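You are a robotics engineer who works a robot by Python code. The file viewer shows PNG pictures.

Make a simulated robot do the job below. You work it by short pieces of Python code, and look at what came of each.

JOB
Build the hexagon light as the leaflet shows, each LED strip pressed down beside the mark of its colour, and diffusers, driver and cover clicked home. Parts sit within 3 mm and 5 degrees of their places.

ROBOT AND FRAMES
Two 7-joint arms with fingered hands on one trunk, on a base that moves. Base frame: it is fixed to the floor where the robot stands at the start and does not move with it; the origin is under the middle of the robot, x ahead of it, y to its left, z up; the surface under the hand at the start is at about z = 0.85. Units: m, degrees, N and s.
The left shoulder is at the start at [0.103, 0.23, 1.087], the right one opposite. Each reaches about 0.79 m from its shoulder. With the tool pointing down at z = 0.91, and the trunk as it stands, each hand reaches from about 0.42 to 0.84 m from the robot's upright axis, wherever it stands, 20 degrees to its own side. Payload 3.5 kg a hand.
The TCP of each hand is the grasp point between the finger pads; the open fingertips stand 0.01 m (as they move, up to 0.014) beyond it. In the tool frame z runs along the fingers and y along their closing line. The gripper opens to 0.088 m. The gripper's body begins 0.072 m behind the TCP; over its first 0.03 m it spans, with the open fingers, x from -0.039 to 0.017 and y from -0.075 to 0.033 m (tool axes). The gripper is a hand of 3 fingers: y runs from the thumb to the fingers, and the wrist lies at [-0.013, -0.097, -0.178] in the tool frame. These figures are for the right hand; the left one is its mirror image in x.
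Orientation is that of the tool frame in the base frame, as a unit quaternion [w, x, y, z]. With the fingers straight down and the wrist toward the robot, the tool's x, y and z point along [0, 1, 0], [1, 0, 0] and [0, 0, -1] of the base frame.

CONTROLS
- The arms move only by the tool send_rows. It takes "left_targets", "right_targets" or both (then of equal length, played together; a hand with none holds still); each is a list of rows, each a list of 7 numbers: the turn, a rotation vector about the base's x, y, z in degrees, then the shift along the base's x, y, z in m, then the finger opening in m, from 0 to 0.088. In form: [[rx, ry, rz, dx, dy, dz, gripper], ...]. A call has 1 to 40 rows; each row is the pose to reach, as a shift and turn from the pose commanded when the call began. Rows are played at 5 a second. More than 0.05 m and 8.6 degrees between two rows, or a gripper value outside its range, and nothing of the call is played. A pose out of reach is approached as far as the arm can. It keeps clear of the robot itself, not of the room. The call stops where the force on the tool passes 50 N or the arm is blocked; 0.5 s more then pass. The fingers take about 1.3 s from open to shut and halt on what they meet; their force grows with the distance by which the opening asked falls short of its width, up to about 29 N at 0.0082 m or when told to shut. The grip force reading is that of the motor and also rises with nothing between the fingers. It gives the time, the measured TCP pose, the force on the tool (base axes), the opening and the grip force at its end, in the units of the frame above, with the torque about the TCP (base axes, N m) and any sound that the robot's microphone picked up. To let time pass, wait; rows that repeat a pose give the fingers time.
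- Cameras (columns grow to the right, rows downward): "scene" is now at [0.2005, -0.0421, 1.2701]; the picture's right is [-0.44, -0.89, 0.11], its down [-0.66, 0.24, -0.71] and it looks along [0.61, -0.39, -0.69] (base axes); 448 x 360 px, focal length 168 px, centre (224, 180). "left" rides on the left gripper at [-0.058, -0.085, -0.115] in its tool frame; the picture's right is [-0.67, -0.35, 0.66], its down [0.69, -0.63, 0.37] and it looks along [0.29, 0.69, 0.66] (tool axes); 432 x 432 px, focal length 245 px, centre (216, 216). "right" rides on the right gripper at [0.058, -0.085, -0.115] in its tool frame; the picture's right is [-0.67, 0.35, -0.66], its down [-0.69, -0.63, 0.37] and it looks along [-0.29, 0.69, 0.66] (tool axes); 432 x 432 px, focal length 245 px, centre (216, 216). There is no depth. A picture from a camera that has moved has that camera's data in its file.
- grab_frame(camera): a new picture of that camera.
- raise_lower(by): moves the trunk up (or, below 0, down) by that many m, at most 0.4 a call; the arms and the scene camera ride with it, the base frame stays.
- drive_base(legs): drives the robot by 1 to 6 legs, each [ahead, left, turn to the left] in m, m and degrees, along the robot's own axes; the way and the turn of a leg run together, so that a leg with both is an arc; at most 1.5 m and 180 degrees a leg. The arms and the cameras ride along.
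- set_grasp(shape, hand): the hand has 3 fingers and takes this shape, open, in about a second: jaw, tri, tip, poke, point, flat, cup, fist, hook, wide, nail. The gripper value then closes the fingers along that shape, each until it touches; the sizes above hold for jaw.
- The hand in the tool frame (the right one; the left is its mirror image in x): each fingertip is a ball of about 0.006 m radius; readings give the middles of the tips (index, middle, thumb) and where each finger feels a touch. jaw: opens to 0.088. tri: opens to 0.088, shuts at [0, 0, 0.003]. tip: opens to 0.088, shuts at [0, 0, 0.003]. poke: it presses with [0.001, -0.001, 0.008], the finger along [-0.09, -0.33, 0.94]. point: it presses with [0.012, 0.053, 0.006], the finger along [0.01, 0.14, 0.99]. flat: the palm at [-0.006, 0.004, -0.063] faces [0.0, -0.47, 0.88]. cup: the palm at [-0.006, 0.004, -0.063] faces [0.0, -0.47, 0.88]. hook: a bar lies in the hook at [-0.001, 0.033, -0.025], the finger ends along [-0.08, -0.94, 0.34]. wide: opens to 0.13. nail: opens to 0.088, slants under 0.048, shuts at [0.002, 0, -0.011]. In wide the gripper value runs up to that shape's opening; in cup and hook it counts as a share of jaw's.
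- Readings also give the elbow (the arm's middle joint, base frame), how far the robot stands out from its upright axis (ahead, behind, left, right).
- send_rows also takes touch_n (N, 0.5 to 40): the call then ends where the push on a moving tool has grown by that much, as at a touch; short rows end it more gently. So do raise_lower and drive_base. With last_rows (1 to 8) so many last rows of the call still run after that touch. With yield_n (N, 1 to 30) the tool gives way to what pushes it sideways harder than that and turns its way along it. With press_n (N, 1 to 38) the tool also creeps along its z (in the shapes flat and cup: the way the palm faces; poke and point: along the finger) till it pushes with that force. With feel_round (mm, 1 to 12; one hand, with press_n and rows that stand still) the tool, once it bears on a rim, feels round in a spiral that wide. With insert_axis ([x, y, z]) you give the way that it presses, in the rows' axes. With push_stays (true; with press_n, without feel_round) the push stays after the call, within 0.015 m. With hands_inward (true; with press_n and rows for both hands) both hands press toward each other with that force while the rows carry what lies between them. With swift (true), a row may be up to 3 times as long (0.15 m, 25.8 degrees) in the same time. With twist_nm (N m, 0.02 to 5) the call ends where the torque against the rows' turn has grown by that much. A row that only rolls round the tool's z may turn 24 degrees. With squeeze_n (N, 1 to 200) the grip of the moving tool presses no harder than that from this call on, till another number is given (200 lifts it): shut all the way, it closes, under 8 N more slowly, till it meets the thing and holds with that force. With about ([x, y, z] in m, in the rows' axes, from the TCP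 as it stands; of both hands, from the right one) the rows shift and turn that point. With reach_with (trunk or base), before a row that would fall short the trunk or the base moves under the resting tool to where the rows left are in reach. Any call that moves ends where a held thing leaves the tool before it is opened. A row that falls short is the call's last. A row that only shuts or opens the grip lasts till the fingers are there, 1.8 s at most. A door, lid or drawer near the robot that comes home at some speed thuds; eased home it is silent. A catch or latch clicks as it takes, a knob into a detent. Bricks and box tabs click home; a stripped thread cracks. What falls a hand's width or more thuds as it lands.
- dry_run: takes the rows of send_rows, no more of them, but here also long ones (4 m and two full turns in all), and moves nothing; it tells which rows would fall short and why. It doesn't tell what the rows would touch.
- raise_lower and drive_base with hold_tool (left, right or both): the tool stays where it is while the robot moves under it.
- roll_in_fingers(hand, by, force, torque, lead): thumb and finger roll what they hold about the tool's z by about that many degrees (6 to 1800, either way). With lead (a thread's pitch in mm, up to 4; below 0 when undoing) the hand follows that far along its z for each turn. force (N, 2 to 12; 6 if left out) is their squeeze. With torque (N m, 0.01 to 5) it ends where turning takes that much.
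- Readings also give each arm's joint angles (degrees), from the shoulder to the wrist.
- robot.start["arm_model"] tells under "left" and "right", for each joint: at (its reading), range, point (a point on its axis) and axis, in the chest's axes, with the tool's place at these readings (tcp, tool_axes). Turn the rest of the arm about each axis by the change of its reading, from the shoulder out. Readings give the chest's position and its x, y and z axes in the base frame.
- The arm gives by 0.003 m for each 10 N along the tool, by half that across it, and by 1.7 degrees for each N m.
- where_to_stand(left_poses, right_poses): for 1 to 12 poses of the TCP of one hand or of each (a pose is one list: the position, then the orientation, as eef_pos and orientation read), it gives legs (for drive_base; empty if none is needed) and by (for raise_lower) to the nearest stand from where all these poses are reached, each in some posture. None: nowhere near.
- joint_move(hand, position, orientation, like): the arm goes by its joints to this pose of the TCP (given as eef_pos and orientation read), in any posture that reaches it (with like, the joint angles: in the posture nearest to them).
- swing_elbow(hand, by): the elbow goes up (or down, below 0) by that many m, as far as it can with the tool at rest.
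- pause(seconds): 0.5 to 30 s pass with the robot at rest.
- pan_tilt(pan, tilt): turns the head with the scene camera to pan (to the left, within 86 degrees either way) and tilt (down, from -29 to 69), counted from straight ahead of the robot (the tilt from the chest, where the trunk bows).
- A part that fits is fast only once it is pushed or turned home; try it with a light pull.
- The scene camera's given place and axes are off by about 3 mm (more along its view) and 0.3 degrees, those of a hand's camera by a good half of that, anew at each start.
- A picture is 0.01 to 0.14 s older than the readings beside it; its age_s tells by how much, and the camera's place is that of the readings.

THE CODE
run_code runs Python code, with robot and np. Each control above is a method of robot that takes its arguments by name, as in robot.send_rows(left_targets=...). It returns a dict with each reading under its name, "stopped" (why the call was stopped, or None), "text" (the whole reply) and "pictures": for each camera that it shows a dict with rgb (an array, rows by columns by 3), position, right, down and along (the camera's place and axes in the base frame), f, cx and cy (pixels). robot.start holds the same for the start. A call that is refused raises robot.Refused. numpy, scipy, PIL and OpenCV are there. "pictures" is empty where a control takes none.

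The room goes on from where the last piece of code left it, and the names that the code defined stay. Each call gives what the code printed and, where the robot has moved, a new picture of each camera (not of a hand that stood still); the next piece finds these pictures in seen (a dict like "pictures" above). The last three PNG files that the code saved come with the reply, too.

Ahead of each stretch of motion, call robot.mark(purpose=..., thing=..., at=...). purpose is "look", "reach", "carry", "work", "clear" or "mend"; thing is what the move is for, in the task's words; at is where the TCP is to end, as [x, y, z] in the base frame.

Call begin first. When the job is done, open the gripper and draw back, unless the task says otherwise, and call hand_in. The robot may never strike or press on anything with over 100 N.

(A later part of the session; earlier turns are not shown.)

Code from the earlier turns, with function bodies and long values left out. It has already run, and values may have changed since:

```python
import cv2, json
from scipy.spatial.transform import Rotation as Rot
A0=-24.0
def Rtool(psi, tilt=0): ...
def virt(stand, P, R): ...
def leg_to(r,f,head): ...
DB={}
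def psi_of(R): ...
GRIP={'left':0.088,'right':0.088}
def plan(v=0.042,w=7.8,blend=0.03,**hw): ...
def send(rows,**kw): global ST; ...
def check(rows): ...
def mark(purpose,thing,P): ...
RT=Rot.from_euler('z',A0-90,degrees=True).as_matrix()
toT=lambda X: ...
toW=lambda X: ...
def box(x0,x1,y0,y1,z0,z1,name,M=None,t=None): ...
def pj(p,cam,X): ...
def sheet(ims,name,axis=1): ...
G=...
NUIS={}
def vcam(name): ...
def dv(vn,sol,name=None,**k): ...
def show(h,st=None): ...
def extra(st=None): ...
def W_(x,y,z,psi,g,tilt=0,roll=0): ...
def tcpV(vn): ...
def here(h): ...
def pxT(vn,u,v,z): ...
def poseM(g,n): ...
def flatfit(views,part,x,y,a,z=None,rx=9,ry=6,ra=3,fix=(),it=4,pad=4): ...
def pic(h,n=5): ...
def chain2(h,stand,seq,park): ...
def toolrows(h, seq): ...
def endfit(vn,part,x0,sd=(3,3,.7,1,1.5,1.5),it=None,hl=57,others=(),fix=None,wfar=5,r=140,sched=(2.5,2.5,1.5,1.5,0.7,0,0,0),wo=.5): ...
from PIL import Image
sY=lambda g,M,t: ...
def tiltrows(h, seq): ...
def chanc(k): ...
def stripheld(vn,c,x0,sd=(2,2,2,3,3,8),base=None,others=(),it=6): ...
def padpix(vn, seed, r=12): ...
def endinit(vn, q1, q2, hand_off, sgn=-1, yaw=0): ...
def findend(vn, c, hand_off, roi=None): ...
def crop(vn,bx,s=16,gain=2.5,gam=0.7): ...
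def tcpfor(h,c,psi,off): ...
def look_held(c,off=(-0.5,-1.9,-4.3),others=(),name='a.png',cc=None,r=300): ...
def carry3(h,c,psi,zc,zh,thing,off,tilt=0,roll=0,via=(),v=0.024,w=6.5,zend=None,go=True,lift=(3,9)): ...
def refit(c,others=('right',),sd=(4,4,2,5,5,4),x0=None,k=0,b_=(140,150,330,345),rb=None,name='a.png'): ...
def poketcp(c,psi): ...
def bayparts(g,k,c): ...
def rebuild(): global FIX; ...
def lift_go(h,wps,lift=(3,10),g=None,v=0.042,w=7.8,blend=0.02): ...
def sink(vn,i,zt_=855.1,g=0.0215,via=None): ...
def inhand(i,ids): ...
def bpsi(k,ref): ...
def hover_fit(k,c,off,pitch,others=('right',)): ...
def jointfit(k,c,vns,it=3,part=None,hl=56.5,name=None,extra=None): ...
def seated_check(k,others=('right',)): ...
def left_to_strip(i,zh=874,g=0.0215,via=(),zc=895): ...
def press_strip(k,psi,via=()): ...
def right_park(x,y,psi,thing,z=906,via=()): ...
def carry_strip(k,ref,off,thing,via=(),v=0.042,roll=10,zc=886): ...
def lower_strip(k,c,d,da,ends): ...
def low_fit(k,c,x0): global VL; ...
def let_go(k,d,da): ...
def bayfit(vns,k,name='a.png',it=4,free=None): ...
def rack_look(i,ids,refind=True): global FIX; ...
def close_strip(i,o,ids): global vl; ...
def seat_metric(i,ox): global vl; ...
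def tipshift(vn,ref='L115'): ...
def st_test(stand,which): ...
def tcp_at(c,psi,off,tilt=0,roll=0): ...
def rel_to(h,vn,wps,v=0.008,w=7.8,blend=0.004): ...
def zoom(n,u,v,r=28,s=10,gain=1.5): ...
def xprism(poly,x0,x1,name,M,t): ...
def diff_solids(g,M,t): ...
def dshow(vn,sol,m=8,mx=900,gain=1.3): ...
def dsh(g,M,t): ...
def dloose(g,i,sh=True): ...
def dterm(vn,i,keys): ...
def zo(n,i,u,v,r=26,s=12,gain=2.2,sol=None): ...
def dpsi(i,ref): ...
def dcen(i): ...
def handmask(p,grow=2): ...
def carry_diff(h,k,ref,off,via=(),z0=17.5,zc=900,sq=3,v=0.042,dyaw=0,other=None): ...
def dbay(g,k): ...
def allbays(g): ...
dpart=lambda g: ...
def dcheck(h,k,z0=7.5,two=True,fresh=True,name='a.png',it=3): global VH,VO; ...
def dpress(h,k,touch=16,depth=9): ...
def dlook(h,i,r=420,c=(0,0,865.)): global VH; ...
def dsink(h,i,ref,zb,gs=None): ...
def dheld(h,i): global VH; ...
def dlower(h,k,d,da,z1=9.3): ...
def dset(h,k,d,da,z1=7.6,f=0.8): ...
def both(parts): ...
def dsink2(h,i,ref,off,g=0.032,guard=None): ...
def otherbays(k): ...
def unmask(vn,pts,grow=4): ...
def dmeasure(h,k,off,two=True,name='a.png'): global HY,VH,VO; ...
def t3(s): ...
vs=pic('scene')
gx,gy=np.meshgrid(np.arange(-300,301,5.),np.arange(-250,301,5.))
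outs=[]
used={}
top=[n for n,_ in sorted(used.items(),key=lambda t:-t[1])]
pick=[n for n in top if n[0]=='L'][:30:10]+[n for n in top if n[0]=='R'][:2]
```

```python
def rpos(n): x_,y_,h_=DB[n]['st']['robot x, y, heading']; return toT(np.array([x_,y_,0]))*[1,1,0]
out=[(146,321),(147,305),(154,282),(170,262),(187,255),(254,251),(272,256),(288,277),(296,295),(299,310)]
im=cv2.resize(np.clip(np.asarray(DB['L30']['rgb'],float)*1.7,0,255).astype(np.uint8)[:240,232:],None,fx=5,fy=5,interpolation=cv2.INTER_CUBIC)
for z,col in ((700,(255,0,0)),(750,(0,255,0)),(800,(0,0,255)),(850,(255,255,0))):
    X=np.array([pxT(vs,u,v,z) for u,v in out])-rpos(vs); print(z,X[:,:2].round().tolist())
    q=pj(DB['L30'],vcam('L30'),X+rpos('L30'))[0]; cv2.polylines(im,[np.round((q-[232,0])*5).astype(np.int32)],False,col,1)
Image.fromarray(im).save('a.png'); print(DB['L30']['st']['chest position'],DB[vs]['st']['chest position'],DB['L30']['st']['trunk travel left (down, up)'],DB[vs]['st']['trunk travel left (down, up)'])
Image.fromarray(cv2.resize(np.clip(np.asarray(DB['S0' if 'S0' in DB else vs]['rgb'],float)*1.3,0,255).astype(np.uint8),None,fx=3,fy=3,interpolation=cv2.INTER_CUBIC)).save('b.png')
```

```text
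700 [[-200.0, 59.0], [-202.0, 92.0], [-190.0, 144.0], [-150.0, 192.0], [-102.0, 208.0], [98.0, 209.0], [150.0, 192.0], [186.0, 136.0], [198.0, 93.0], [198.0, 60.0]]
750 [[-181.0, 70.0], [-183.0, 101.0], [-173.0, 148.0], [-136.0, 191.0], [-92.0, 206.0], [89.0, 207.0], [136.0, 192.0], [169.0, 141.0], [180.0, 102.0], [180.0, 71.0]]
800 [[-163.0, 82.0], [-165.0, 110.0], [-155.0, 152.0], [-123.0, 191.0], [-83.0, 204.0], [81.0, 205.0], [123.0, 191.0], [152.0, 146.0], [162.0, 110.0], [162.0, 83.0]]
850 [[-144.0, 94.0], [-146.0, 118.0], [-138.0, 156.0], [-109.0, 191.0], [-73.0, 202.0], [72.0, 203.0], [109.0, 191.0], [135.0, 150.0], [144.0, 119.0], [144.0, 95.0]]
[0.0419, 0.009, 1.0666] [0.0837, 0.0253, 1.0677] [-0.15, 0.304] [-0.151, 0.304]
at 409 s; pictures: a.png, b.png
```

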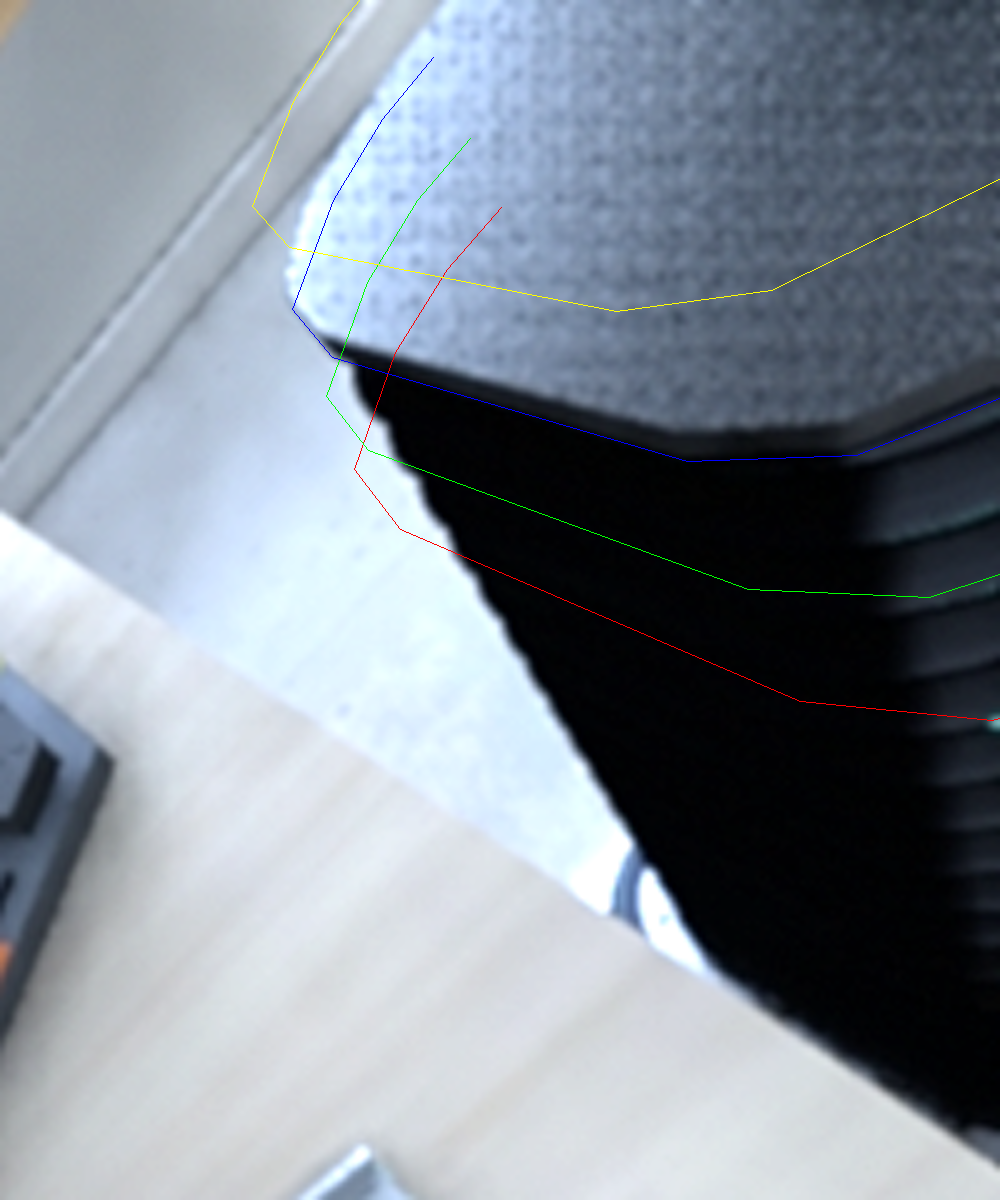

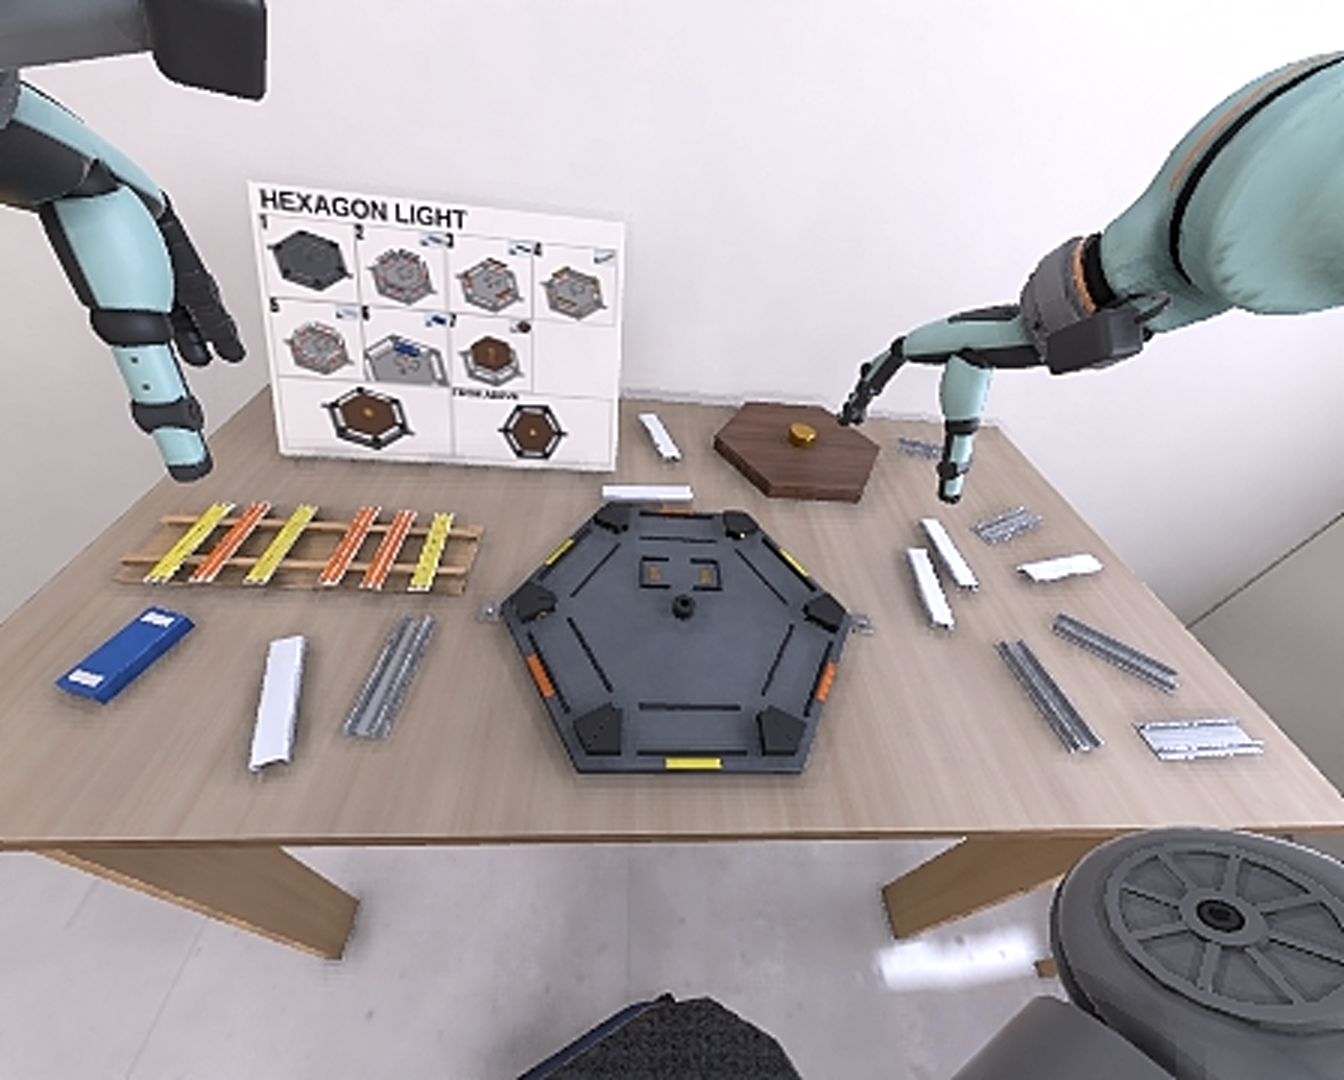

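```python
def pose7(x,y,z,psi):
    q=Rot.from_matrix(Rtool(psi)).as_quat(); return [float(v) for v in toW([x,y,z])]+[float(q[3]),float(q[0]),float(q[1]),float(q[2])]
o=robot.where_to_stand(right_poses=[pose7(-16,331,900,108),pose7(-16,331,860,108),pose7(107,62,880,120)]); print(o['text'])
o=robot.where_to_stand(right_poses=[pose7(-16,331,860,108)]); print(o['text'])
for s in [(-.08,-.495,0),(-.08,-.45,0),(-.08,-.425,0),(-.08,-.44,15),(-.08,-.44,25)]:
    print(s,chain2('right',s,[(0,.124,.91,1),(0,.25,.91,60),(-.016,.331,.9,108),(-.016,.331,.86,108)],(-.25,.02,.905,-75)))
for s in [(-.03,-.44,35),(-.03,-.44,40),(0,-.44,45),(-.06,-.44,40)]: t3(s)
```

```text
legs: [[0.15, -0.075, 0.0], [0.0, 0.0, 60.0]]
by: 0.0
legs: [[0.15, -0.075, 0.0], [0.0, 0.0, 60.0]]
by: 0.0
(-0.08, -0.495, 0) row 2, 3, 4 |the arm is stretched|0.008|4.0|no clear posture reaches the last pose from here
(-0.08, -0.45, 0) row 3, 4 |the arm is stretched|0.067|39.0|no clear posture reaches the last pose from here
(-0.08, -0.425, 0) row 3, 4 |the arm is stretched|0.055|31.0|no clear posture reaches the last pose from here
(-0.08, -0.44, 15) row 3, 4 |the arm is stretched|0.033|18.0|the last pose is in reach with the trunk moved by -0.15 m
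(-0.08, -0.44, 25) row 3, 4 |the arm is stretched|0.016|9.0|the last pose is in reach with the trunk moved by -0.1 m
(-0.03, -0.44, 35)
   d3>1R row 4, 5 |the arm is stretched|0.021|1.0|another posture of the arm reaches the last pose
   drv   row 6, 7 |the arm would meet the robot's body|0.016|3.0|no clear posture reaches the last pose from here
   cov   row 5, 6 |joint 4 at its end|0.028|0.0|the last pose is in reach with the trunk moved by 0.05 m
(-0.03, -0.44, 40)
   d3>1R ok
   drv   row 6, 7 |the arm would meet the robot's body|0.042|8.0|no clear posture reaches the last pose from here
   cov   row 5, 6 |joint 4 at its end|0.043|0.0|the last pose is in reach with the trunk moved by 0.1 m
(0, -0.44, 45)
   d3>1R ok
   drv   row 2, 3, 4, 6, 7 |joint 6 at its end|0.023|3.0|no clear posture reaches the last pose from here
   cov   row 5, 6 |joint 4 at its end|0.054|0.0|the last pose is in reach with the trunk moved by 0.1 m
(-0.06, -0.44, 40)
   d3>1R ok
   drv   row 6, 7 |the arm would meet the robot's body|0.064|12.0|no clear posture reaches the last pose from here
   cov   row 5, 6 |joint 4 at its end|0.04|0.0|the last pose is in reach with the trunk moved by 0.1 m
at 409 s; pictures: scene
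```

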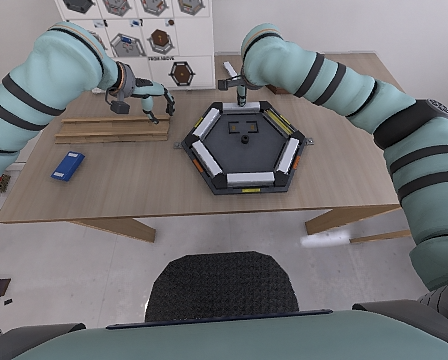

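```python
print('skirting foot',pxT(vs,10,170,0).round(),pxT(vs,20,169.5,0).round())
ims=[]
for n,bx in (('L195',(130,0,290,180)),('R228',(215,50,335,190)),('R221',(200,0,350,190))):
    sol=[box(-600,600,f,f+.1,G['zt']-.1,G['zt'],'l') for f in (400,420,440)]
    im=dv(n,[],s=4,gain=1.4,bx=bx)
    for f,col in ((400,(255,0,0)),(420,(0,255,0)),(440,(0,0,255))):
        X=np.array([[r,f,G['zt']] for r in np.arange(-200,620,10.)]); L=(X-vcam(n)[0])@vcam(n)[1]; X=X[L[:,2]>40]
        for q in pj(DB[n],vcam(n),X)[0]: cv2.circle(im,tuple(int(v) for v in (q-bx[:2])*4),1,col,-1)
    ims.append(im)
sheet(ims,'a.png')
# wrist outline in the scene picture
P,R=tcpV('R228'); Wc=P+R@np.array([-13,-97,-178.]); q,dd=pj(DB[vs],vcam(vs),Wc[None]); print(Wc,q,dd)
im=dv(vs,[],s=6,gain=1.1,bx=(200,0,400,130))
for rad in (40,50,60):
    ax=Wc-vcam(vs)[0]; ax/=np.linalg.norm(ax); e1=np.cross(ax,[0,0,1]); e1/=np.linalg.norm(e1); e2=np.cross(ax,e1)
    C=np.array([Wc+rad*(np.cos(t)*e1+np.sin(t)*e2) for t in np.linspace(0,6.3,60)]); cv2.polylines(im,[np.round((pj(DB[vs],vcam(vs),C)[0]-[200,0])*6).astype(np.int32)],False,(255,0,0),1)
Image.fromarray(im).save('b.png')
```

```text
skirting foot [-1819.   468.     0.] [-1739.   469.     0.]
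[  12.3192   24.7593 1067.0839] [[264.1975  57.1682]] [307.0744]
at 409 s; pictures: a.png, b.png
```

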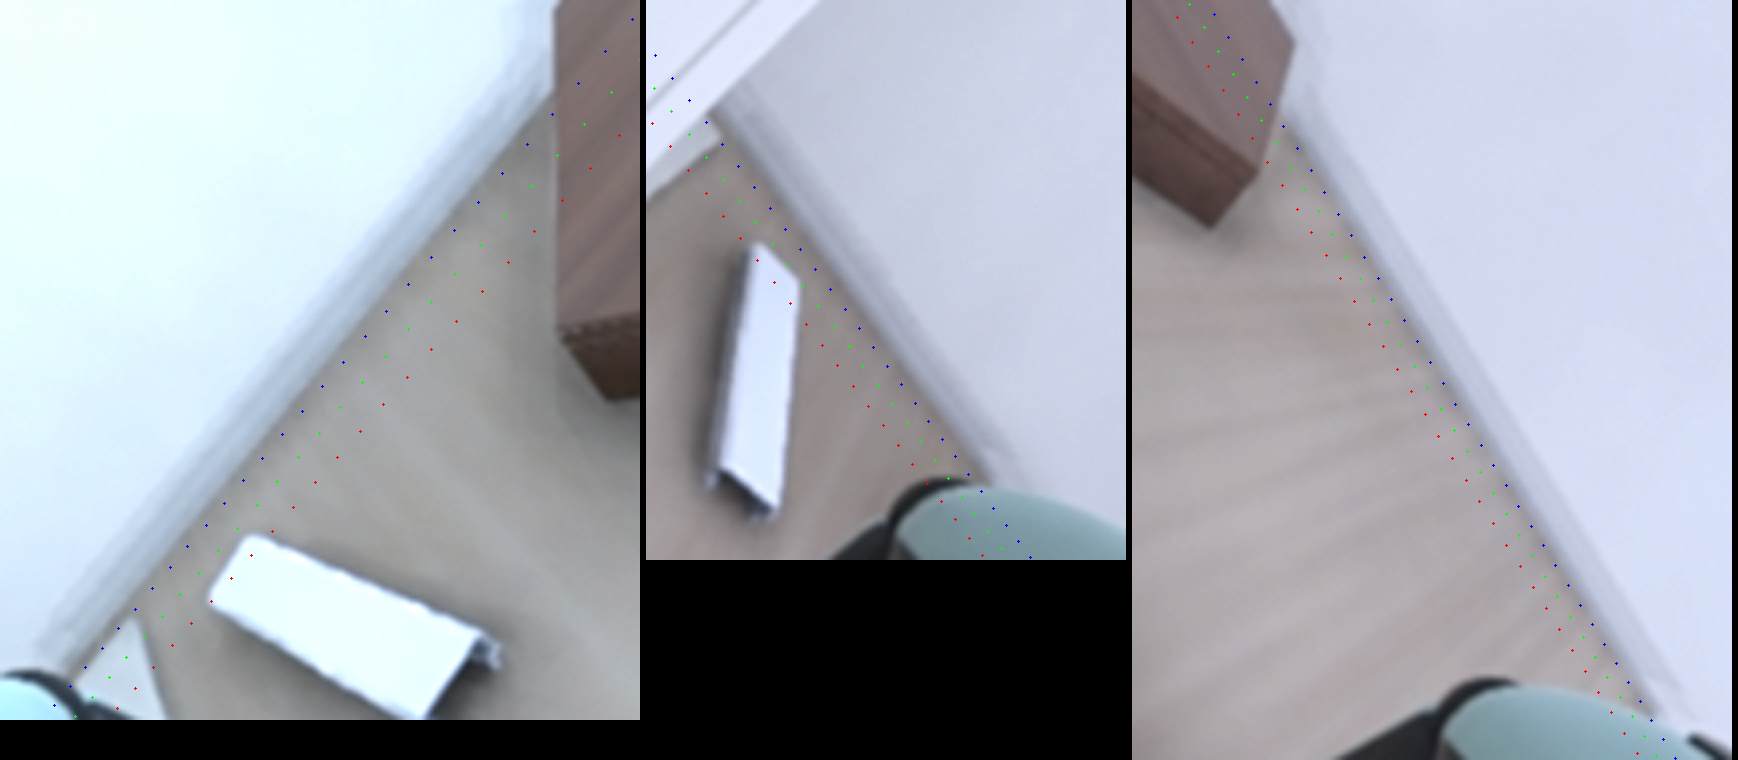

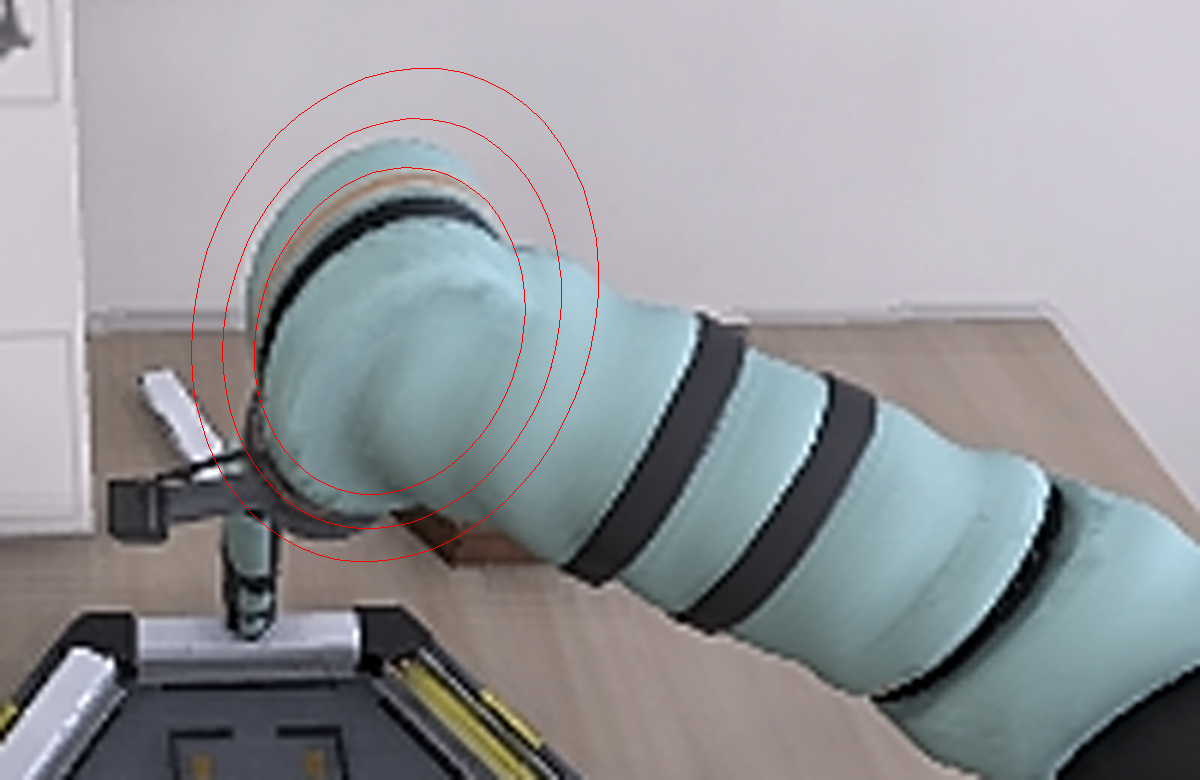

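```python
print('leaflet corner',pxT('R228',172,131,G['zt']).round(),'support',pxT('R228',233,85,G['zt']).round(),pxT('R228',205,104,G['zt']).round(), pxT('L195',164,155,G['zt']).round())
# right edge of the panel: plane r = const
o,Rc=vcam('R228'); p=DB['R228']
for u,v in ((172,130),(233,72),(300,2)):
    d_=Rc@[(u-216)/245,(v-216)/245,1]; 
    print([ (o+d_*(r-o[0])/d_[0]).round().tolist() for r in (-70,-80)])
LOOSE={3}
e,sol=flatfit(['L195','L196','R228'],dsh,G['d3x'],G['d3y'],G['d3a'],rx=3,ry=3,ra=2); G['d3x'],G['d3y'],G['d3a']=e
for s in [(-.04,-.44,40),(-.04,-.44,42),(-.02,-.44,42),(-.05,-.44,45)]:
    print(s,chain2('right',s,[(0,.16,.91,55),(-.005,.28,.905,95),(-.016,.331,.885,108),(-.016,.331,.86,108),(-.016,.331,.9,108),(.107,.062,.9,120),(.107,.062,.875,120)],(-.225,.05,.905,-70)))
    print('   drv',chain2('left',s,[(-.225,.05,.905,-70),(-.475,-.06,.9,-103),(-.475,-.06,.86,-103),(-.475,-.06,.905,-103)],(.2,.1,.905,90)))
```

```text
leaflet corner [-81. 242. 849.] support [-82. 439. 849.] [-84. 330. 849.] [-81. 434. 849.]
[[-70.0, 134.0, 931.0], [-80.0, 225.0, 863.0]]
[[-70.0, 156.0, 962.0], [-80.0, 267.0, 922.0]]
[[-70.0, 158.0, 996.0], [-80.0, 270.0, 988.0]]
fit [-15.98 329.05 108.03] last [-0.   -0.01  0.01] rms [5.0, 4.9, 5.9]
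(-0.04, -0.44, 40) ok
   drv ok
(-0.04, -0.44, 42) ok
   drv ok
(-0.02, -0.44, 42) ok
   drv ok
(-0.05, -0.44, 45) ok
   drv ok
at 409 s; pictures: scene
```

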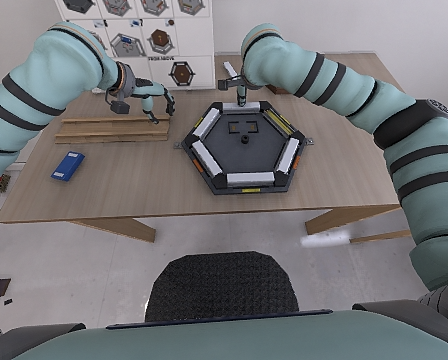

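```python
Pr,ar=here('right'); Pl,al=here('left'); T=tcp_at(dcen(3),108,(-0.9,-0.8,12.2))
Rr=lift_go('right',[W_(Pr[0],Pr[1]+4,912,ar+4,0.01),W_(12,175,914,62,0.033)],lift=(6,14),v=0.03,w=8)['right_targets']
L=plan(v=0.02,w=4,left=[W_(-240,35,907,-70,GRIP['left'])])['left_targets']
rows=both({'left':L,'right':Rr}); o=check(rows)
if 'every row' in o['text']:
    mark('reach','diffuser',toW(T)); send(rows)
    leg=leg_to(-0.04,-0.443,42); print(leg)
    ST=robot.drive_base(legs=[leg],hold_tool='both'); print(ST['stopped'],ST['robot x, y, heading'],toT(np.r_[ST['robot x, y, heading'][:2],0])); show('left'); show('right'); extra()
```

```text
11 rows; every row is in reach
left cam [-239.7   39.6  907.7] rd [-240.    37.5  908.1] psi -69.90 zax [0.48 0.26] w 0.0314 ff 0.1 F [-0.5 -0.7  0.8] Tq [0.01 0.   0.02] q [64, 58, -31, 104, 117, -90, 8] stop None t 411.4
right cam [ 11.3 176.6 907.7] rd [ 10.4 177.3 908.2] psi 62.08 zax [-0.03 -0.17] w 0.032 ff 0.0 F [-0.5  0.4  0.1] Tq [ 0.01 -0.01  0.  ] q [84, 38, -40, 63, 108, -88, -2] stop None t 411.4
[0.0331397447473265, -0.058598436813579666, 41.8]
None [0.0578, -0.002, 6.1] [ -47.4395 -461.3841    0.    ]
left cam [-241.6   37.7  908.4] rd [-241.9   37.4  907.5] psi -69.97 zax [ 0.11 -0.03] w 0.0314 ff 0.1 F [-0.5 -0.  -0.3] Tq [-0.01  0.04 -0.01] q [86, 21, -44, 75, 118, -97, -8] stop None t 416.4
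right cam [  9.2 176.8 907.7] rd [  8.9 178.1 908.2] psi 62.19 zax [0.12 0.05] w 0.0324 ff 0.0 F [-0.6  0.8 -1. ] Tq [-0.01 -0.   -0.01] q [36, 92, -17, 106, 115, -66, 10] stop None t 416.4
    {'cut short': 'leg 1'}
at 416 s; pictures: scene, right, left
```

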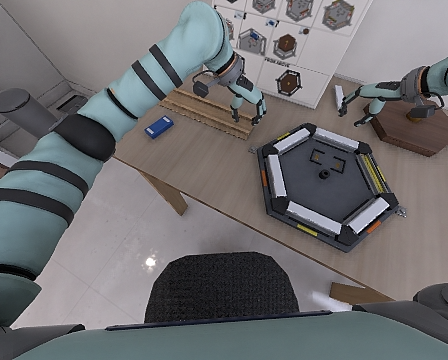

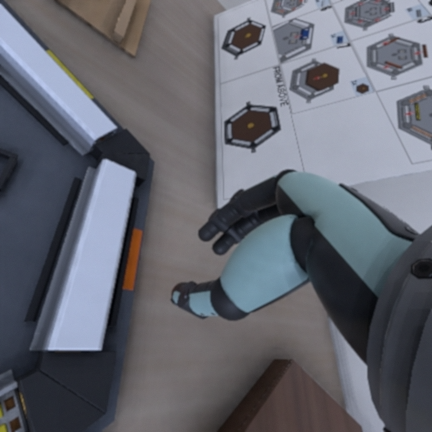

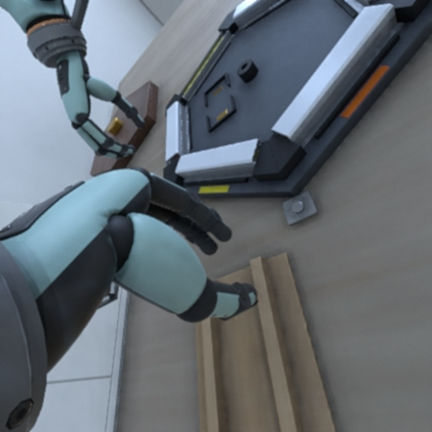

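```python
print('\n'.join(l for l in ST['text'].split('\n') if any(w in l for w in ('cut','leg','short','bump','heading','stands','heard'))))
def here_stand():
    x_,y_,h_=ST['robot x, y, heading']; c=toT(np.array([x_,y_,0])); return (c[0]/1000,c[1]/1000,h_-A0)
S_=here_stand(); print(S_)
for s in [S_,(-.04,-.443,42),(-.047,-.445,38)]:
    print(s,chain2('right',s,[(0,.24,.91,85),(-.005,.28,.905,95),(-.016,.331,.885,108),(-.016,.331,.86,108)],(-.24,.04,.905,-70)))
print(ST['left_elbow'],ST['right_elbow'])
```

```text
robot x, y, heading: [0.0578, -0.002, 6.1]
stands out: [0.613, 0.261, 0.31, 0.595]
cut short: leg 1
(np.float64(-0.04743952287035394), np.float64(-0.4613841476143639), 30.1)
(np.float64(-0.04743952287035394), np.float64(-0.4613841476143639), 30.1) row 3, 4 |the arm is stretched|0.027|6.0|the last pose is in reach with the trunk moved by -0.1 m
(-0.04, -0.443, 42) ok
(-0.047, -0.445, 38) ok
[0.4313, 0.2775, 1.0007] [0.2886, -0.5066, 1.0733]
at 416 s; pictures: scene
```

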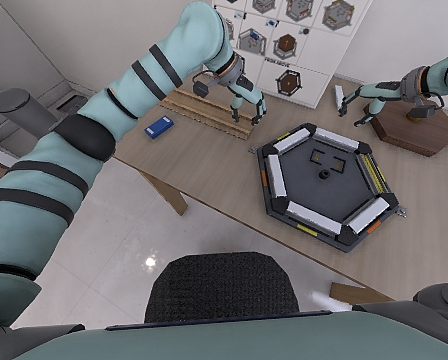

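```python
leg=leg_to(-0.045,-0.445,39.5); print(leg)
ST=robot.drive_base(legs=[leg],hold_tool='both'); print(ST['stopped'],here_stand()); show('left'); show('right'); extra()
```

```text
[0.012075098720333945, -0.011366610977801258, 9.4]
None (np.float64(-0.051078848632315564), np.float64(-0.4546852441221257), 33.8)
left cam [-240.7   39.8  908.6] rd [-242.    37.6  907.4] psi -69.91 zax [0.17 0.32] w 0.0314 ff 0.1 F [-0.2 -0.3  0.3] Tq [ 0.   -0.01 -0.02] q [88, 17, -45, 71, 118, -97, -10] stop None t 417.8
right cam [  8.3 177.9 908.1] rd [  7.5 180.1 906.1] psi 62.43 zax [0.03 0.03] w 0.0324 ff 0.0 F [ 0.3 -0.4 -0.6] Tq [ 0.05  0.02 -0.02] q [14, 105, -5, 108, 122, -50, 2] stop None t 417.8
    {'cut short': 'leg 1'}
at 418 s; pictures: scene
```

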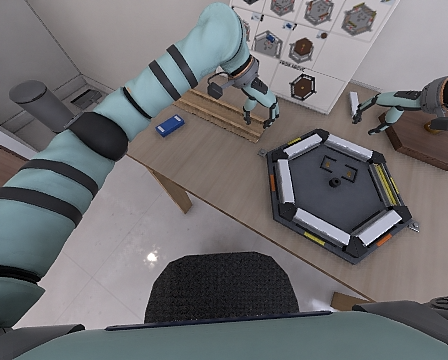

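```python
S_=here_stand()
for roll in (0,4,-4):
    T=tcp_at(dcen(3),108,(-0.9,-0.8,12.2))
    rr=plan(v=0.03,w=7,blend=0.02,right=[W_(T[0]+8,T[1]-15,903,106,0.033,0,roll),W_(T[0],T[1],884,108,0.033,0,roll),W_(T[0],T[1],860,108,0.033,0,roll)]); print(roll,end=' '); check(rr)
    Rm=RT.T@W_(0,0,0,108,0,0,roll)[1]; print('  wrist',(Rm@[-13,-97,-178.]).round())
```

```text
0 10 rows; right hand would fall short: row 8, 9, 10 (row 8: the arm is stretched; short by 0.01 m and 2.0 degrees; the last pose is in reach with the trunk moved by -0.05 m; with reach_with the robot looks for a place from which the rows are in reach)
  wrist [ 88.  42. 178.]
4 10 rows; right hand would fall short: row 8, 9, 10 (row 8: the arm is stretched; short by 0.019 m and 3.0 degrees; the last pose is in reach with the trunk moved by -0.1 m; with reach_with the robot looks for a place from which the rows are in reach)
  wrist [ 84.  54. 177.]
-4 10 rows; right hand would fall short: row 9, 10 (row 9: the arm is stretched; short by 0.008 m and 0.0 degrees; the last pose is in reach with the trunk moved by -0.05 m; with reach_with the robot looks for a place from which the rows are in reach)
  wrist [ 92.  30. 178.]
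at 418 s; pictures: scene
```

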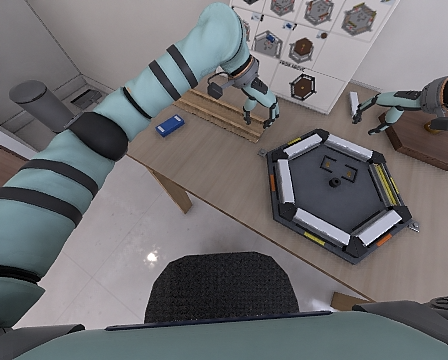

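```python
GOAL=(-0.045,-0.445,40.0); T=tcp_at(dcen(3),108,(-0.9,-0.8,12.2))
Pw,Rw=virt(GOAL,toW([T[0]+7,T[1]-6,904]),Rtool(107)); print(toT(Pw),psi_of(Rw))
rr=plan(v=0.035,w=7.5,right=[(Pw,Rw,0.033)]); o=check(rr)
if 'every row' in o['text']:
    mark('reach','diffuser',toW(T)); send(rr)
    ST=robot.drive_base(legs=[leg_to(*GOAL)]); print(ST['stopped'],here_stand()); show('left'); show('right'); extra()
```

```text
[ 67.0824 303.9417 904.    ] 100.80000000000001
7 rows; every row is in reach
right cam [ 67.4 302.3 903.1] rd [ 67.4 302.8 904.3] psi 100.99 zax [ 0.11 -0.07] w 0.0324 ff 0.0 F [ 0.5 -0.6  0.2] Tq [0.03 0.03 0.02] q [66, 72, -23, 40, 145, -121, -41] stop None t 420.3
None (np.float64(-0.04214191352596781), np.float64(-0.442058637653841), 40.0)
left cam [-287.5   25.5  905.8] rd [-287.2   25.4  908. ] psi -63.86 zax [0.23 0.2 ] w 0.0314 ff 0.2 F [-0.3 -0.1  0.4] Tq [-0.01  0.02 -0.02] q [88, 17, -45, 71, 118, -97, -10] stop None t 421.6
right cam [ -9.4 319.5 904.6] rd [ -8.  320.9 903.3] psi 107.04 zax [ 0.1  -0.11] w 0.0324 ff 0.1 F [0.1 0.9 0.1] Tq [-0.01  0.01 -0.01] q [66, 72, -23, 40, 145, -121, -41] stop None t 421.6
at 422 s; pictures: scene, right, left
```

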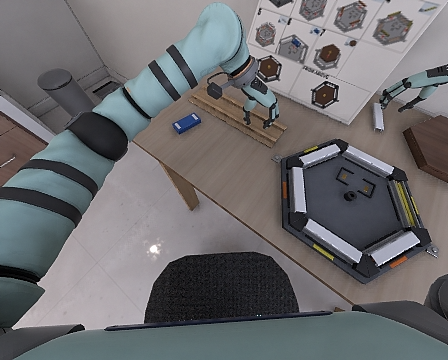

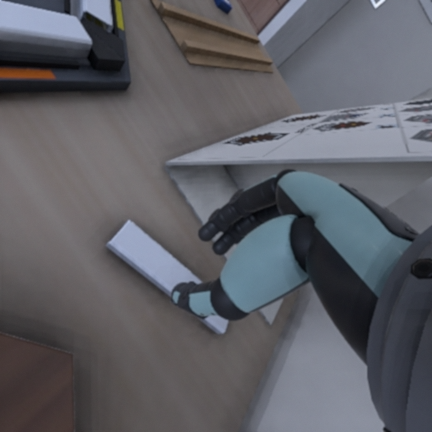

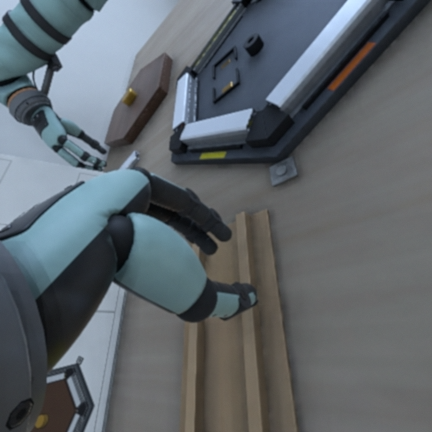

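```python
dlook('right',3); print(NUIS[VH].round(2))
psi=dpsi(3,108); T=tcp_at(dcen(3),psi,(-0.9,-0.8,12.0))
rows=rel_to('right',VH,[W_(T[0],T[1],880,psi,0.033),W_(*T,psi,0.032)],v=0.009,blend=0.008); print(np.round(rows['right_targets'],4)); check(rows)
```

```text
fit [-16.15 329.37 108.29] last [-0.05  0.09  0.  ] rms [3.1]
R231 tcp [ -8.3 321.2 904.5] in hand [-10.22   5.24  55.53] yaw 1.15
[ 0.52  1.98 -0.56  0.01 -0.1  -0.1 ]
[[ 0.0211 -0.0223  0.1752  0.0015  0.0007 -0.0037  0.033 ]
 [ 0.0634 -0.067   0.5255  0.0045  0.0022 -0.0112  0.033 ]
 [ 0.1052 -0.1113  0.8725  0.0074  0.0036 -0.0186  0.033 ]
 [ 0.1327 -0.1404  1.1007  0.0094  0.0045 -0.0265  0.0328]
 [ 0.1387 -0.1467  1.1506  0.0098  0.0047 -0.0346  0.0325]
 [ 0.1387 -0.1467  1.1506  0.0098  0.0047 -0.0407  0.0321]
 [ 0.1387 -0.1467  1.1506  0.0098  0.0047 -0.0436  0.032 ]]
7 rows; every row is in reach
at 422 s; pictures: scene, a.png
```

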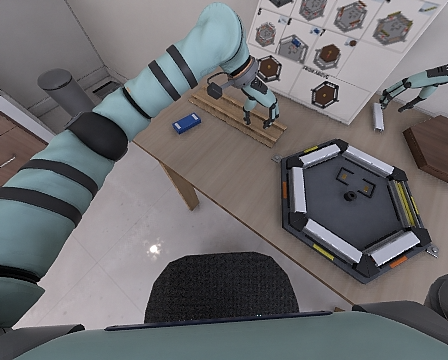

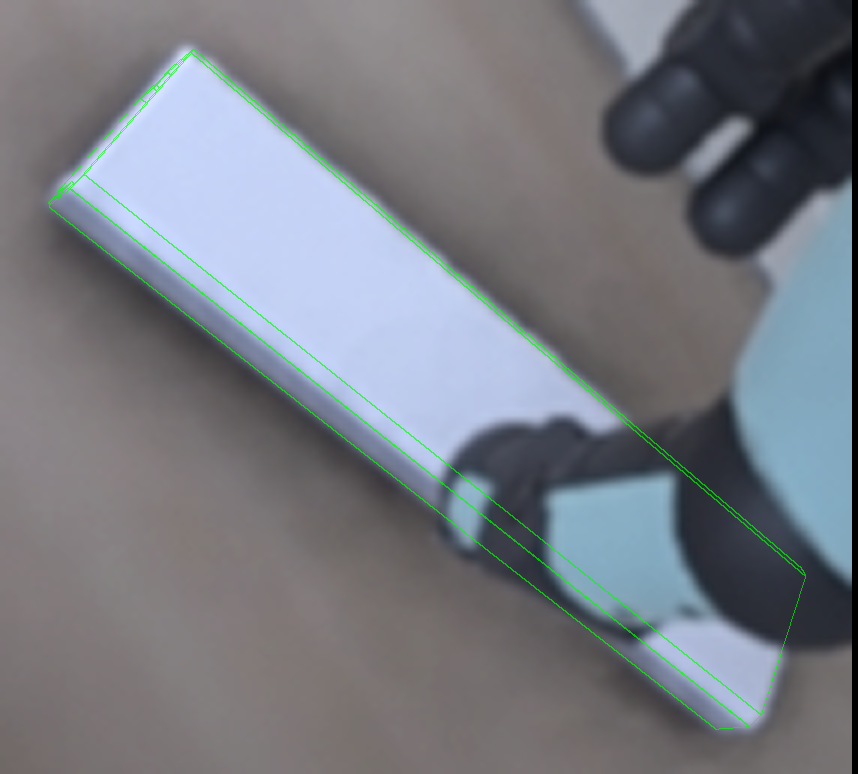

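```python
mark('reach','diffuser',toW(T)); send(rows); dlook('right',3)
endfit(VH,dsh,[G['d3x'],G['d3y'],G['zt'],G['d3a'],0,0],sd=(2,2,2,2,.3,.3),wfar=1,sched=(1.5,0.7,0,0,0));
```

```text
right cam [-17.1 327.9 859.6] rd [-15.6 328.  860.8] psi 108.06 zax [-0.05 -0.41] w 0.0319 ff 0.0 F [ 0.4 -0.4  0.5] Tq [-0.   -0.02 -0.01] q [68, 66, -24, 31, 140, -119, -50] stop None t 423.3
    {'right_touch': [None, None, [0.0031, -0.0255, 0.0102]]}
fit [-14.48 328.88 108.06] last [-0.01 -0.    0.01] rms [3.2]
R232 tcp [-15.4 328.  860.7] in hand [-0.6  -1.21 11.76] yaw 0.04
   in hand [-0.49 -1.46 11.29] yaw 0.14 last [-0.02  0.04 -0.01  0.06  0.05 -0.01] sd [0.15 0.12 0.18 0.17 0.2  0.27]
at 423 s; pictures: scene, right, a.png
```

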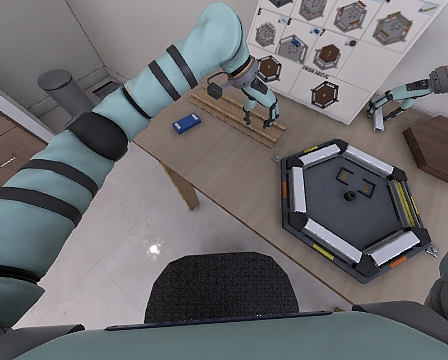

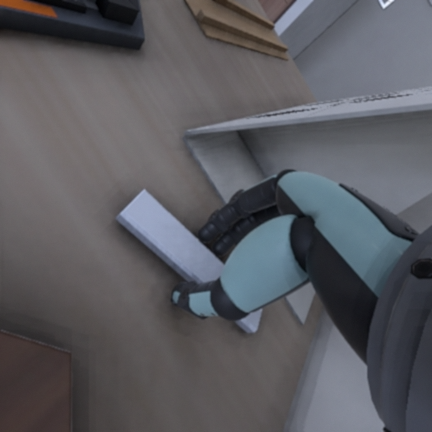

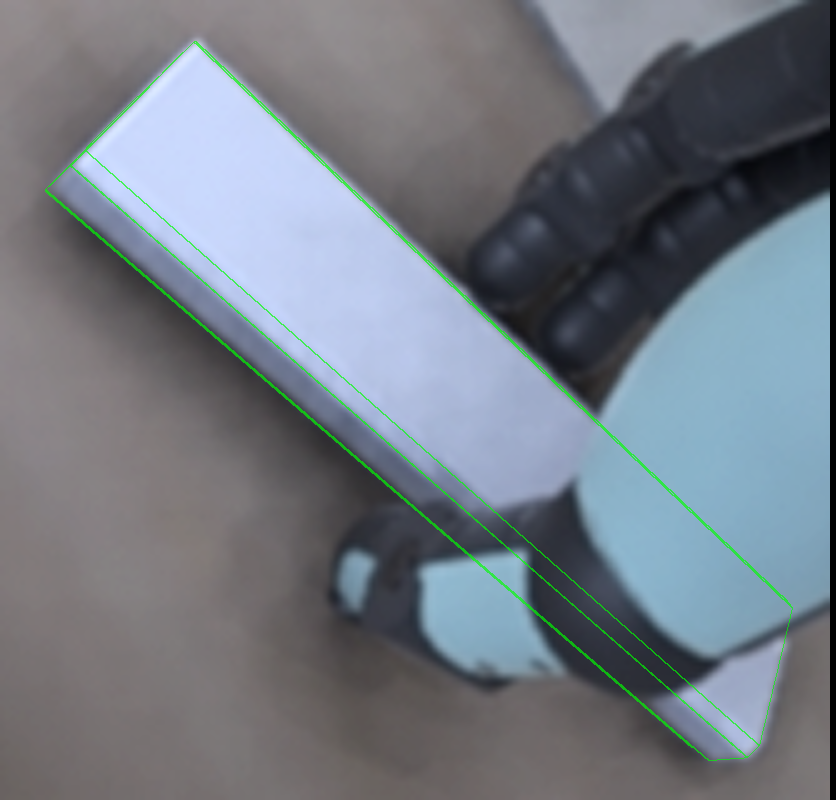

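```python
send(toolrows('right',[(0,0,1.0,0.031),(0,0,1.0,0.0)]),squeeze_n=3); print(ST['right_fingertips'])
LOOSE.discard(3); HOFF=dheld('right',3)
endfit(VH,dsh,[G['d3x'],G['d3y'],G['zt'],G['d3a']-1,0,0],sd=(2,2,2,2,.3,.3),wfar=1,sched=(2.5,1.5,0.7,0,0,0)); P,R=tcpV(VH); HY=(G['Ha']-psi_of(RT@R)+90)%180-90; HOFF=R.T@(poseM(G,'H')[1]-P)
```

```text
right cam [-16.7 326.8 861. ] rd [-16.1 327.6 861.1] psi 108.21 zax [-0.06 -0.26] w 0.0211 ff 3.4 F [ 0.2  0.3 -0.4] Tq [0.01 0.03 0.01] q [67, 66, -24, 31, 140, -119, -49] stop None t 425.1
    {'right_touch': [[0.0052, 0.0111, 0.0027], [-0.0096, 0.0104, 0.0031], [0.0, -0.0133, 0.0023]]}
[[0.0055, 0.0161, 0.0031], [-0.0097, 0.0154, 0.0028], [-0.0002, -0.0174, 0.0018]]
fit [-14.98 328.28 106.81] last [ 0.01 -0.03  0.03] rms [3.8]
R233 [-15.6 327.6 861.8] in hand [-0.47 -0.87 12.92] yaw -1.31
   in hand [-0.33 -1.91 11.15] yaw -1.05 last [-0.02 -0.    0.    0.01 -0.    0.04] sd [0.11 0.07 0.14 0.13 0.16 0.26]
at 425 s; pictures: scene, right, a.png
```

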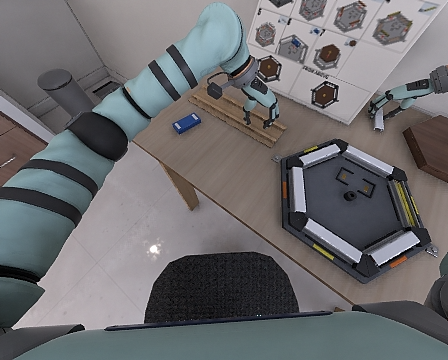

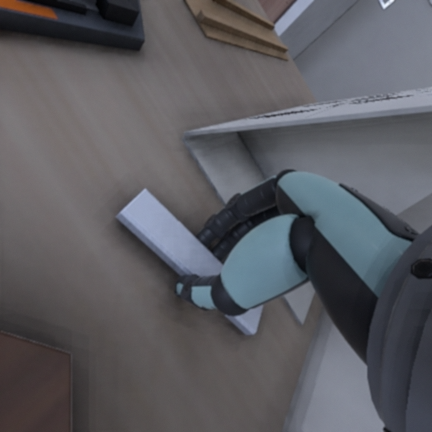

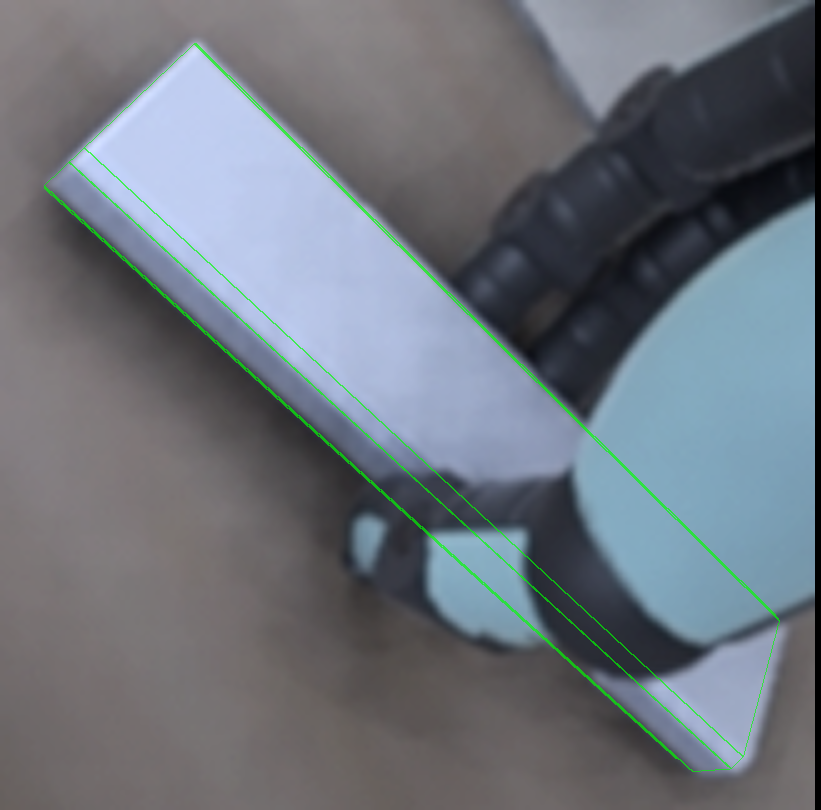

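```python
HY=-1.5; HOFF=np.array([-0.4,-1.4,12.2]); ok=carry_diff('right',1,120,HOFF,z0=21,zc=906,dyaw=HY,v=0.036); print(ok)
if ok: d,da,ends,HOFF=dmeasure('right',1,HOFF+[0,0,.3])
```

```text
14 rows; every row is in reach
right cam [107.8  58.2 893.3] rd [109.3  60.8 894.6] psi 121.37 zax [-0.02  0.28] w 0.0198 ff 2.8 F [ 0.2 -0.5 -0.5] Tq [-0.04 -0.02  0.02] q [-29, 72, 50, 115, 156, -111, -36] stop None t 428.9
    {'right_touch': [[0.0048, 0.0103, 0.0028], [-0.0103, 0.0107, 0.0034], [-0.001, -0.0132, 0.0034]]}
[[0.005, 0.0148, 0.0031], [-0.0097, 0.0154, 0.0028], [0.0005, -0.0185, 0.0024]]
True
   in hand [-0.93 -1.49 11.81] yaw 0.33 last [ 0.03 -0.    0.07 -0.01 -0.05 -0.08] sd [0.1  0.08 0.15 0.13 0.16 0.72]
  channel [0.23, 0.74, 0.28] | part vs channel [ 0.56  1.01 22.48] yaw 1.81 pitch 0.74 roll 1.41 near [57.28  2.8  23.21] far [-56.15  -0.78  21.75] | in hand [-0.89 -1.65 11.51]
at 429 s; pictures: scene, right, a.png
```

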